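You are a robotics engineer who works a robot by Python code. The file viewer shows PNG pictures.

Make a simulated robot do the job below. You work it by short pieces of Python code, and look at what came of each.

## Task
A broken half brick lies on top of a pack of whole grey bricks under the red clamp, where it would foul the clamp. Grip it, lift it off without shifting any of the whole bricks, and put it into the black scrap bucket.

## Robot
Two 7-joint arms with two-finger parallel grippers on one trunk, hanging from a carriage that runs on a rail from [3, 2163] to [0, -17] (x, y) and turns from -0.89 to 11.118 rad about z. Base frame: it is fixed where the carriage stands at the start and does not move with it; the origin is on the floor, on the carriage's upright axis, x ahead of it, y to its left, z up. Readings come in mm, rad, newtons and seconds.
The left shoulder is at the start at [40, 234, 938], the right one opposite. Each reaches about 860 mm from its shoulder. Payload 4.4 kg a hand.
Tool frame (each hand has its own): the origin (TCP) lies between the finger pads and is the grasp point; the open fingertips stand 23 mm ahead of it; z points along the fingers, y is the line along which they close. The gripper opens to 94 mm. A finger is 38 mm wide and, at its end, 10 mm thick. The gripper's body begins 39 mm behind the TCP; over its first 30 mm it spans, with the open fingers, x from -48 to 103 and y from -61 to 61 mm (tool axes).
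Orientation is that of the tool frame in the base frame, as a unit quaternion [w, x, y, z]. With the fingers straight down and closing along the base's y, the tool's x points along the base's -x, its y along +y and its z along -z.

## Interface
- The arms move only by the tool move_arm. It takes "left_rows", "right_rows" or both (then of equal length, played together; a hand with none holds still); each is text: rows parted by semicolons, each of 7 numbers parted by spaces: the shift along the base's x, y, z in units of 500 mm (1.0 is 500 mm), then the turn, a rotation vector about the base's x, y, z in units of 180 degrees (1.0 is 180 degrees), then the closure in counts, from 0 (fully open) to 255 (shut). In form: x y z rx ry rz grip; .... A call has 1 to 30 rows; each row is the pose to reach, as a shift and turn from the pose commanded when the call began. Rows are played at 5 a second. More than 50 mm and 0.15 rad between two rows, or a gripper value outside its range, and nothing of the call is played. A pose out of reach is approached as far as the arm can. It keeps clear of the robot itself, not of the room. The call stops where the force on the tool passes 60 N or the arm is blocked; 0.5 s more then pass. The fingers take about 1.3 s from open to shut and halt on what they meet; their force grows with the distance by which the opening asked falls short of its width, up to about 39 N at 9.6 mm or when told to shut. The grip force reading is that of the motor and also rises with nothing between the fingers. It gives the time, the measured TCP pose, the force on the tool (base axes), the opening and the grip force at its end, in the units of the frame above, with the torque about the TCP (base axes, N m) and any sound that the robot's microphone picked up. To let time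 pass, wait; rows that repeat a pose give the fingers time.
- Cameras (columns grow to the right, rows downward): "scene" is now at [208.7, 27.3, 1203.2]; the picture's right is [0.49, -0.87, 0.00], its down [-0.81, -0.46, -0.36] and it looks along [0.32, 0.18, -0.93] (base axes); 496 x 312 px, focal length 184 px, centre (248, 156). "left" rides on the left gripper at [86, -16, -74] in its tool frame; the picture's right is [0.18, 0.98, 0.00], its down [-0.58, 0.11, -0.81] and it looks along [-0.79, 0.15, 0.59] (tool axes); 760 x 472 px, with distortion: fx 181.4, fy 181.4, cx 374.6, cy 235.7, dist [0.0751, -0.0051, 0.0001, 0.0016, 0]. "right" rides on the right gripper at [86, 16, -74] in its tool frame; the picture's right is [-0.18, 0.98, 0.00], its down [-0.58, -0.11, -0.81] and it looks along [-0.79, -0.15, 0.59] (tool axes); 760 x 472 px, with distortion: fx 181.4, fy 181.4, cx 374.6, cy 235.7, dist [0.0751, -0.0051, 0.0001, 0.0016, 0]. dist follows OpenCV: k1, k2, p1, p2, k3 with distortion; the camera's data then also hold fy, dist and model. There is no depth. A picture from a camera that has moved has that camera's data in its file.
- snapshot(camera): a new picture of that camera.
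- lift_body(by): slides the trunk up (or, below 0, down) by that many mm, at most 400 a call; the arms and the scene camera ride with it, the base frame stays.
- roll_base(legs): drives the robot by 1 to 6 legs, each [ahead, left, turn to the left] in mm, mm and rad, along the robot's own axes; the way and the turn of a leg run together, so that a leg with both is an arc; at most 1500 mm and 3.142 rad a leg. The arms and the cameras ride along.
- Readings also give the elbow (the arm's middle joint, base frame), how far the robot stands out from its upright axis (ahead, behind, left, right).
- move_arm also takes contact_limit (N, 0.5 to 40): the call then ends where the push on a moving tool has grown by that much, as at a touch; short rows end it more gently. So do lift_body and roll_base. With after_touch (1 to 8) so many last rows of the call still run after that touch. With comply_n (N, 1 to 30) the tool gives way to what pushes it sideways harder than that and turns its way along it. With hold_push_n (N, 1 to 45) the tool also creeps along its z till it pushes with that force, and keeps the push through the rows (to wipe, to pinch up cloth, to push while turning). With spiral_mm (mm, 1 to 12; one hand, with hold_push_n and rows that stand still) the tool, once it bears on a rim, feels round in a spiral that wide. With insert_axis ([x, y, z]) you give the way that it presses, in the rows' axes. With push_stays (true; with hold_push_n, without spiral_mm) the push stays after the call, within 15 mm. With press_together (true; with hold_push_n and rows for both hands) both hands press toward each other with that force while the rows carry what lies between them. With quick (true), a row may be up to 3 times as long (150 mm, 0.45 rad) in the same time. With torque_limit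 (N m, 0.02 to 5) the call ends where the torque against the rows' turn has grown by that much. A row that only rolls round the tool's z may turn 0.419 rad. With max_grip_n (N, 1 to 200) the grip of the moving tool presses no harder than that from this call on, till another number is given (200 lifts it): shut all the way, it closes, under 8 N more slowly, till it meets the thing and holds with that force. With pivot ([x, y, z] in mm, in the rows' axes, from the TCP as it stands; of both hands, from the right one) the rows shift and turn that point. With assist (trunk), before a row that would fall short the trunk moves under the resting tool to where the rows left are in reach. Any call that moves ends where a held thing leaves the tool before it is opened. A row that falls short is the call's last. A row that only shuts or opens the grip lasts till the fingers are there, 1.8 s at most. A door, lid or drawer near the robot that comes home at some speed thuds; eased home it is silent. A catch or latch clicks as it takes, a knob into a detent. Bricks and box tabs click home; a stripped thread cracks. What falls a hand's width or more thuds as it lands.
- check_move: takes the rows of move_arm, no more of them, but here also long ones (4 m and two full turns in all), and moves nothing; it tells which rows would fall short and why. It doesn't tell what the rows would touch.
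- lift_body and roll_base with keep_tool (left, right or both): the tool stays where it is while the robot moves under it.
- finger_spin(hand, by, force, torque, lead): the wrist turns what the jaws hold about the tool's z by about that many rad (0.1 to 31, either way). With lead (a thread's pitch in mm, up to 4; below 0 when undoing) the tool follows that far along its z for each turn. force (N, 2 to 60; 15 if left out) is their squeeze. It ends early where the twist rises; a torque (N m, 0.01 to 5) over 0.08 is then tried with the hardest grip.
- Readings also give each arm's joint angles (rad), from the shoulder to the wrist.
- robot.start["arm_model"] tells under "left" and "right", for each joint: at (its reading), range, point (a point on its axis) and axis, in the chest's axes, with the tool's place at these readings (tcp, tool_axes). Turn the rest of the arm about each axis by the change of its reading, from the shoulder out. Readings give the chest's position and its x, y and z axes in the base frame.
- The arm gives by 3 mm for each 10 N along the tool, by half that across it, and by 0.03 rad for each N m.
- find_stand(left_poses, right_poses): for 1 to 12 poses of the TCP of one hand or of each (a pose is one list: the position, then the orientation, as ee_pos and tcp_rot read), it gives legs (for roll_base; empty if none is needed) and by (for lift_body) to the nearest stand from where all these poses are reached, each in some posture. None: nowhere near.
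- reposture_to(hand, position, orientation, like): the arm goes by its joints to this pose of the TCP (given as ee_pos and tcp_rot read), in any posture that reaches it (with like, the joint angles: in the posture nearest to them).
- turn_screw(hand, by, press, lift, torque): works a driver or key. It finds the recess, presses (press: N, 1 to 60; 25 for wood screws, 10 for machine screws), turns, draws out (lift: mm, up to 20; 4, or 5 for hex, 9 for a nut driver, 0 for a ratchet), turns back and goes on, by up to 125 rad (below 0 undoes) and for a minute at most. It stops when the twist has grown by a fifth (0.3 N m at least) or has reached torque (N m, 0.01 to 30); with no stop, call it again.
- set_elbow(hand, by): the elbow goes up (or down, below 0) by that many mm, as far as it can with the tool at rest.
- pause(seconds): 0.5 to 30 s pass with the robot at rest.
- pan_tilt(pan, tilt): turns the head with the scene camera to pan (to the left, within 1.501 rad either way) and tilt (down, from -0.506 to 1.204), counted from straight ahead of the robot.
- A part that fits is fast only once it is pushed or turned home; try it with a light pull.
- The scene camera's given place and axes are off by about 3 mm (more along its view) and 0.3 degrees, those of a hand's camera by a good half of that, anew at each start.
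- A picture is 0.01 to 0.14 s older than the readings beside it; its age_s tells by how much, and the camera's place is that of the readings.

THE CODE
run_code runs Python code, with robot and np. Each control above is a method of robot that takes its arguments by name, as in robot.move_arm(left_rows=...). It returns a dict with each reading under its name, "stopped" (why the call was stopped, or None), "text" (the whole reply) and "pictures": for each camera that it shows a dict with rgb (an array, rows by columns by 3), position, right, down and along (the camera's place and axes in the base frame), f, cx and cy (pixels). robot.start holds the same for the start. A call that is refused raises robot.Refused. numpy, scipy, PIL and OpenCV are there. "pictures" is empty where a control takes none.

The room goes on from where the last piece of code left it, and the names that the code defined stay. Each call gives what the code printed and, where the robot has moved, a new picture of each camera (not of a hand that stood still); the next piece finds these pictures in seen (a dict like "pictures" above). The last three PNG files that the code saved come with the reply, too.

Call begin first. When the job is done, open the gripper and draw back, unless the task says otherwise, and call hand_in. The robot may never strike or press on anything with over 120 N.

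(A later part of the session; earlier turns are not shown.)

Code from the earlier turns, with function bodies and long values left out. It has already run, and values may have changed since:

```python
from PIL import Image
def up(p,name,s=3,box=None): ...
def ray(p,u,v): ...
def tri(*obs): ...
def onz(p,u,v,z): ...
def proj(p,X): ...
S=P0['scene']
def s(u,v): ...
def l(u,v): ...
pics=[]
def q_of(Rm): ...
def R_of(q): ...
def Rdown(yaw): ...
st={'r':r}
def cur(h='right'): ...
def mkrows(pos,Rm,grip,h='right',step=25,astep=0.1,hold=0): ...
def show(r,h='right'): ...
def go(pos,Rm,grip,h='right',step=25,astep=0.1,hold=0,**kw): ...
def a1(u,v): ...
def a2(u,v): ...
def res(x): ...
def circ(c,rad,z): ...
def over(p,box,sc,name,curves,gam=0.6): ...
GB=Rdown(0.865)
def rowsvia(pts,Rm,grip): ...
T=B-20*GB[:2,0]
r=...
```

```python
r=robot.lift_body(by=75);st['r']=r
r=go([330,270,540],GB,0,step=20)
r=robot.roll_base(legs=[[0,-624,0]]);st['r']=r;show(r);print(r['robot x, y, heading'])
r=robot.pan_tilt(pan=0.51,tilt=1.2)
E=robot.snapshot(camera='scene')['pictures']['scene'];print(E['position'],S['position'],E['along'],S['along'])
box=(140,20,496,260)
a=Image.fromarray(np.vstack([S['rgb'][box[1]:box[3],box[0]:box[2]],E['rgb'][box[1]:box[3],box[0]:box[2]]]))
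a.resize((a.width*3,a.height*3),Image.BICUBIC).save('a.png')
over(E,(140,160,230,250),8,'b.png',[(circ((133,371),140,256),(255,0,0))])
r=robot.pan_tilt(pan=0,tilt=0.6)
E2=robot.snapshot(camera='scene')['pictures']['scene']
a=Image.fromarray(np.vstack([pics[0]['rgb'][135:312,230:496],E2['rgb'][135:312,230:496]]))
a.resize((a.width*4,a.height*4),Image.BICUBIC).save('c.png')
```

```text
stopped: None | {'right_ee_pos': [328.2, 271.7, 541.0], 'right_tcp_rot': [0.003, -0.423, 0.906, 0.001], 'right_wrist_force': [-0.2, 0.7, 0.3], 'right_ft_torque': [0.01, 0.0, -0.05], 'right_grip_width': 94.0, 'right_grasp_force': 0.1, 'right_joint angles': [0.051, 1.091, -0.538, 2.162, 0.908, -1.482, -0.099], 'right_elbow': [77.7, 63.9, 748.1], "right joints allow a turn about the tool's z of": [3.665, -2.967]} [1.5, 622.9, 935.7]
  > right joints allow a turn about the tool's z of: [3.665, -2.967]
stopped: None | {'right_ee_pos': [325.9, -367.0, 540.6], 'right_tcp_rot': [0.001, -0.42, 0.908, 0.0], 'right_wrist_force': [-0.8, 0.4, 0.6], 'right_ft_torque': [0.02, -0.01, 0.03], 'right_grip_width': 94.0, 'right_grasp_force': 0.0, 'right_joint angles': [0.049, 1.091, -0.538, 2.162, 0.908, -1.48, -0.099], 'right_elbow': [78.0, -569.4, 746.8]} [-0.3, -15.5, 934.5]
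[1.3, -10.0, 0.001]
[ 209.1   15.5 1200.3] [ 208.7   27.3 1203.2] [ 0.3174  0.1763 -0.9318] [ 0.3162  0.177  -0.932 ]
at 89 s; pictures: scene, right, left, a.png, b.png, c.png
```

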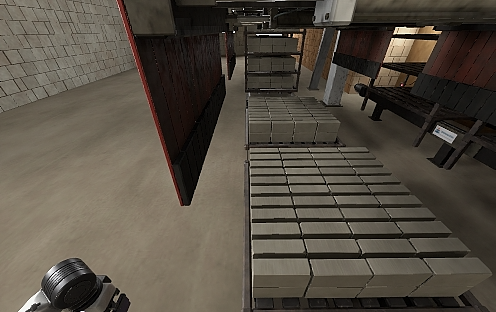

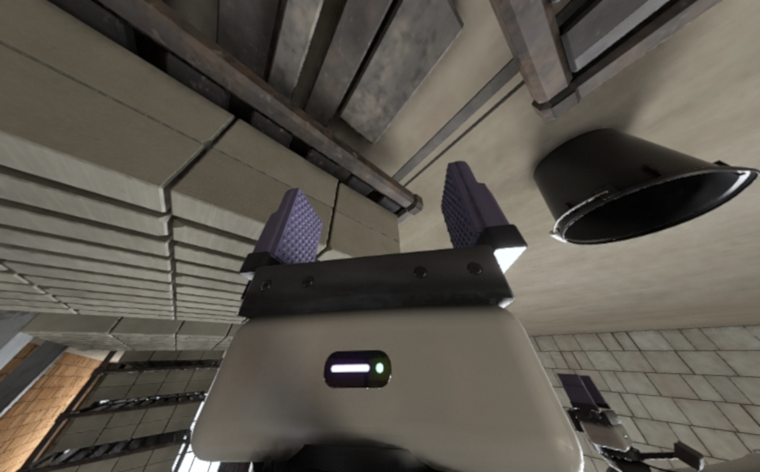

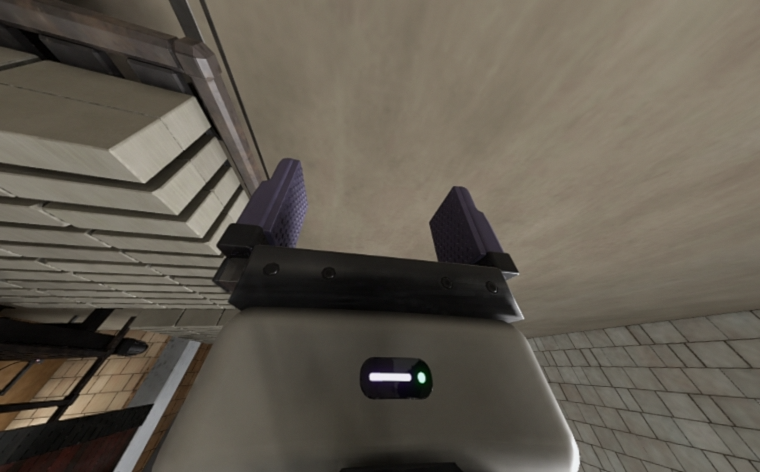

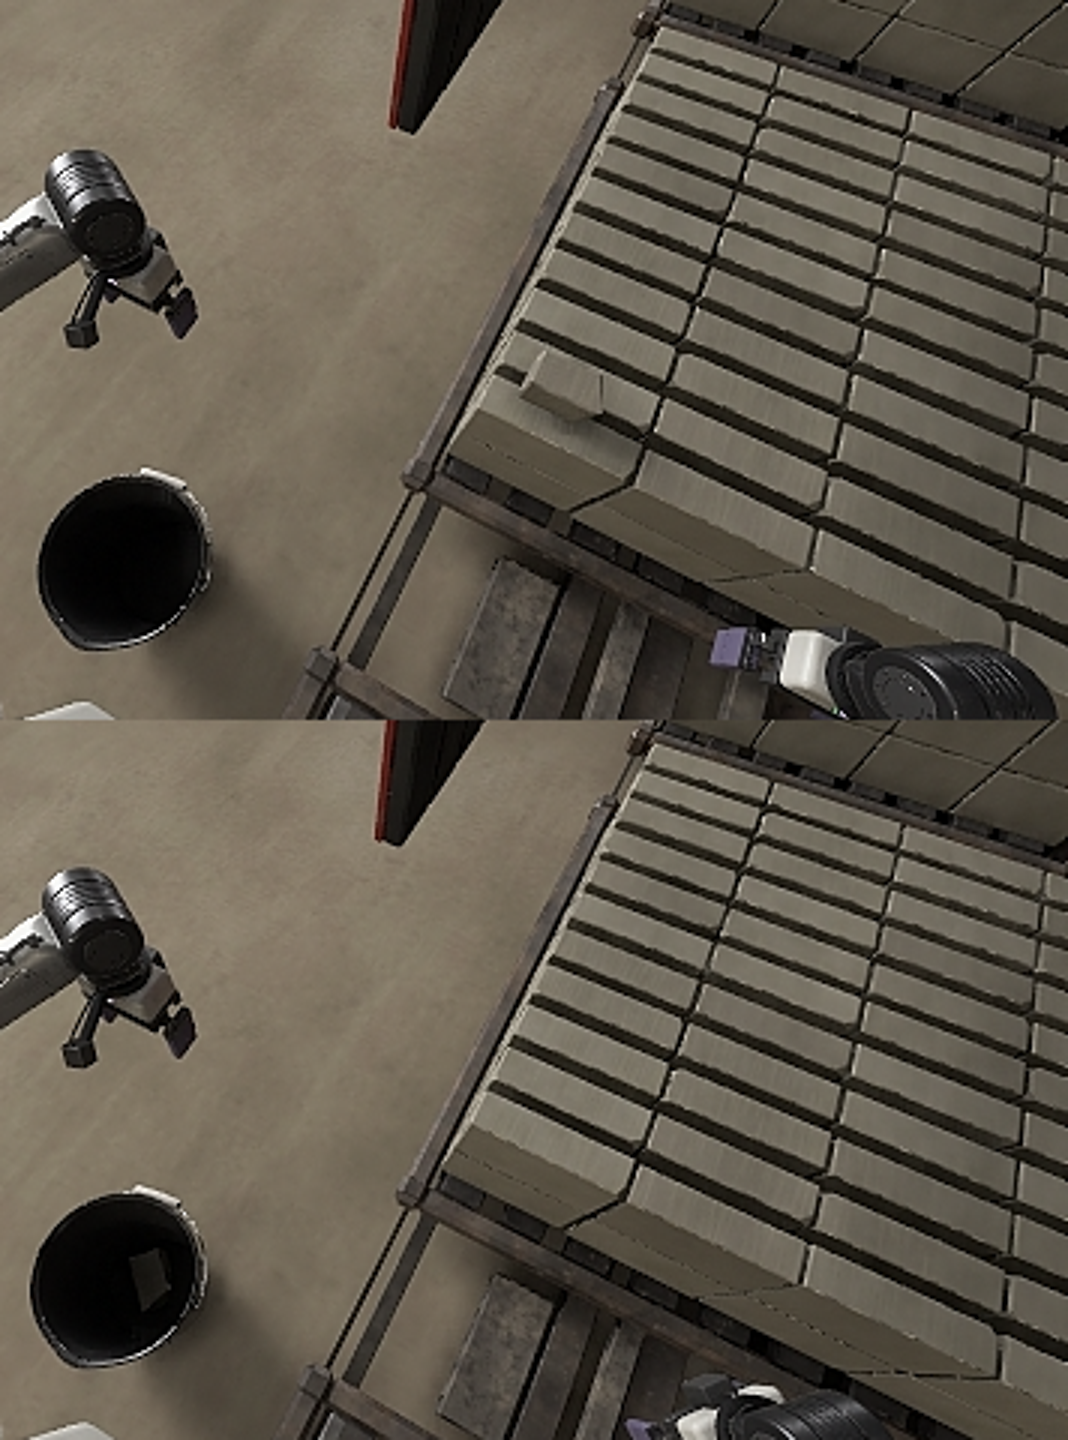

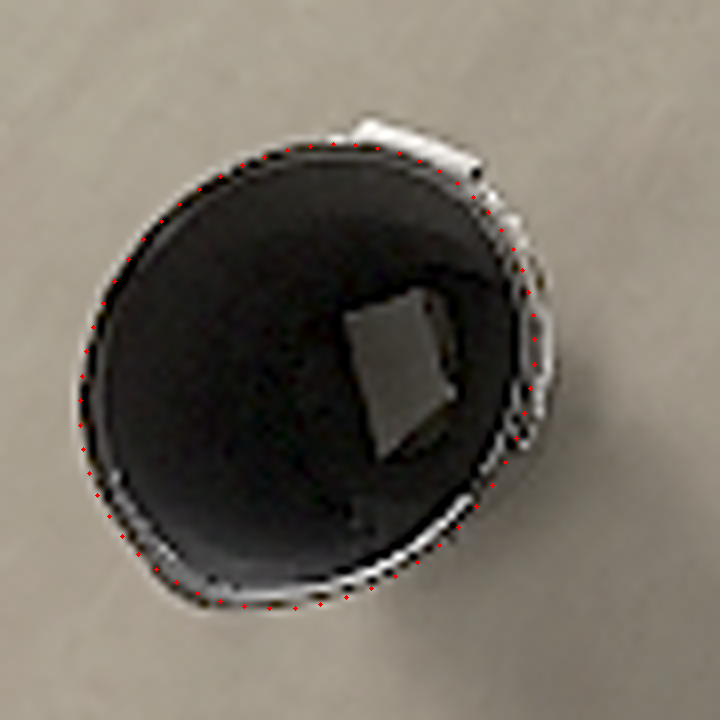

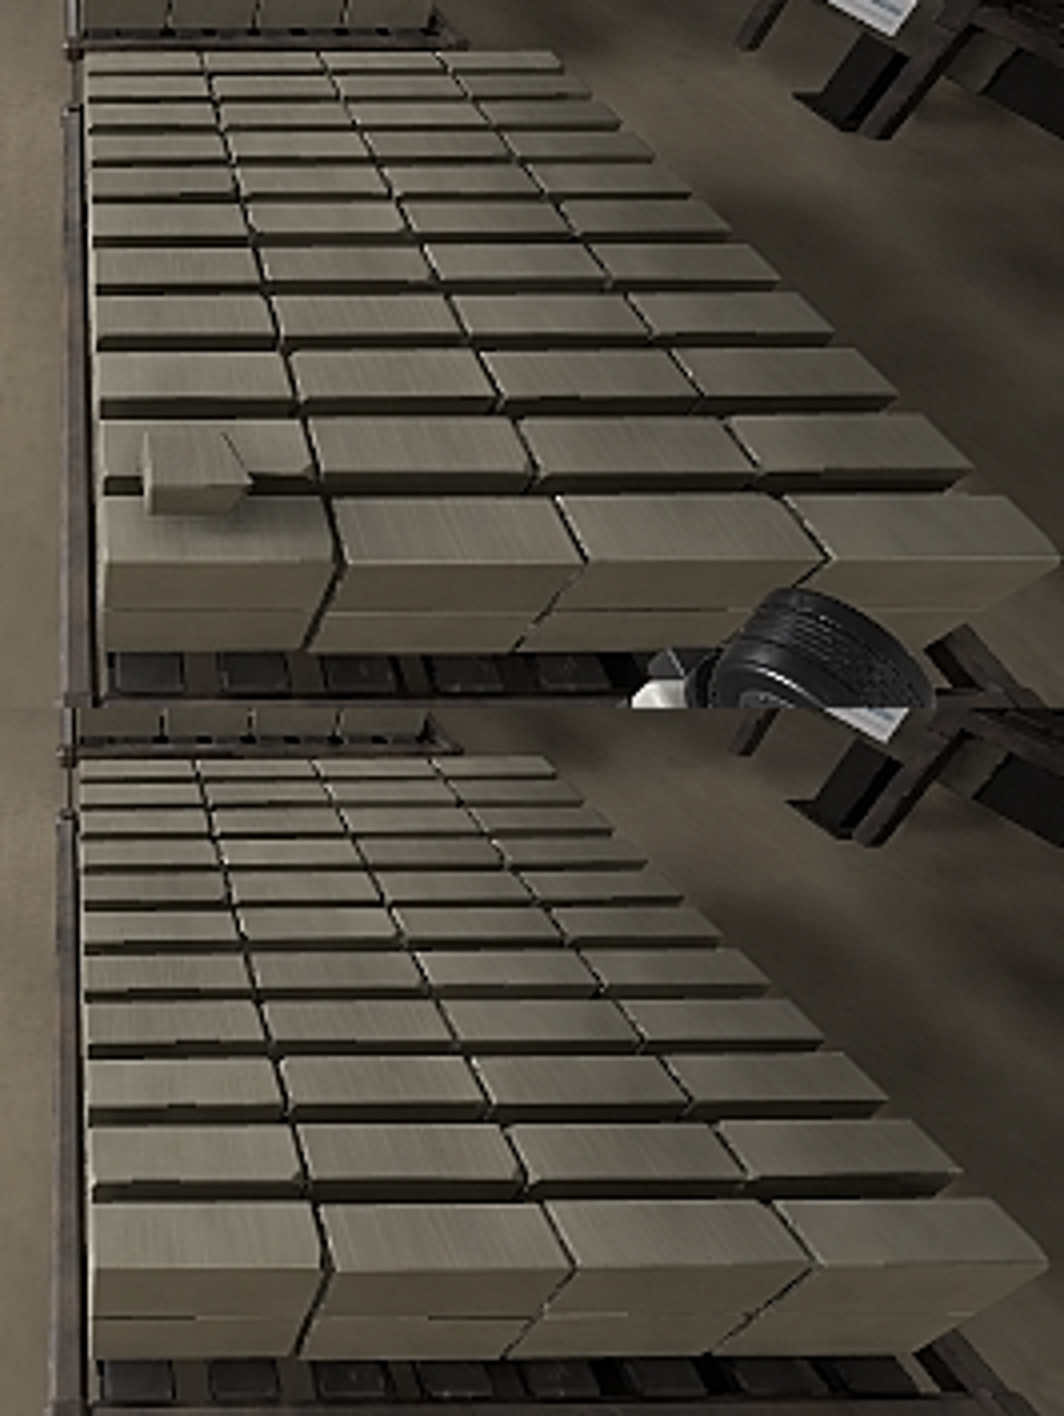

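Request:
hand_in()

```text
Handed in.
```

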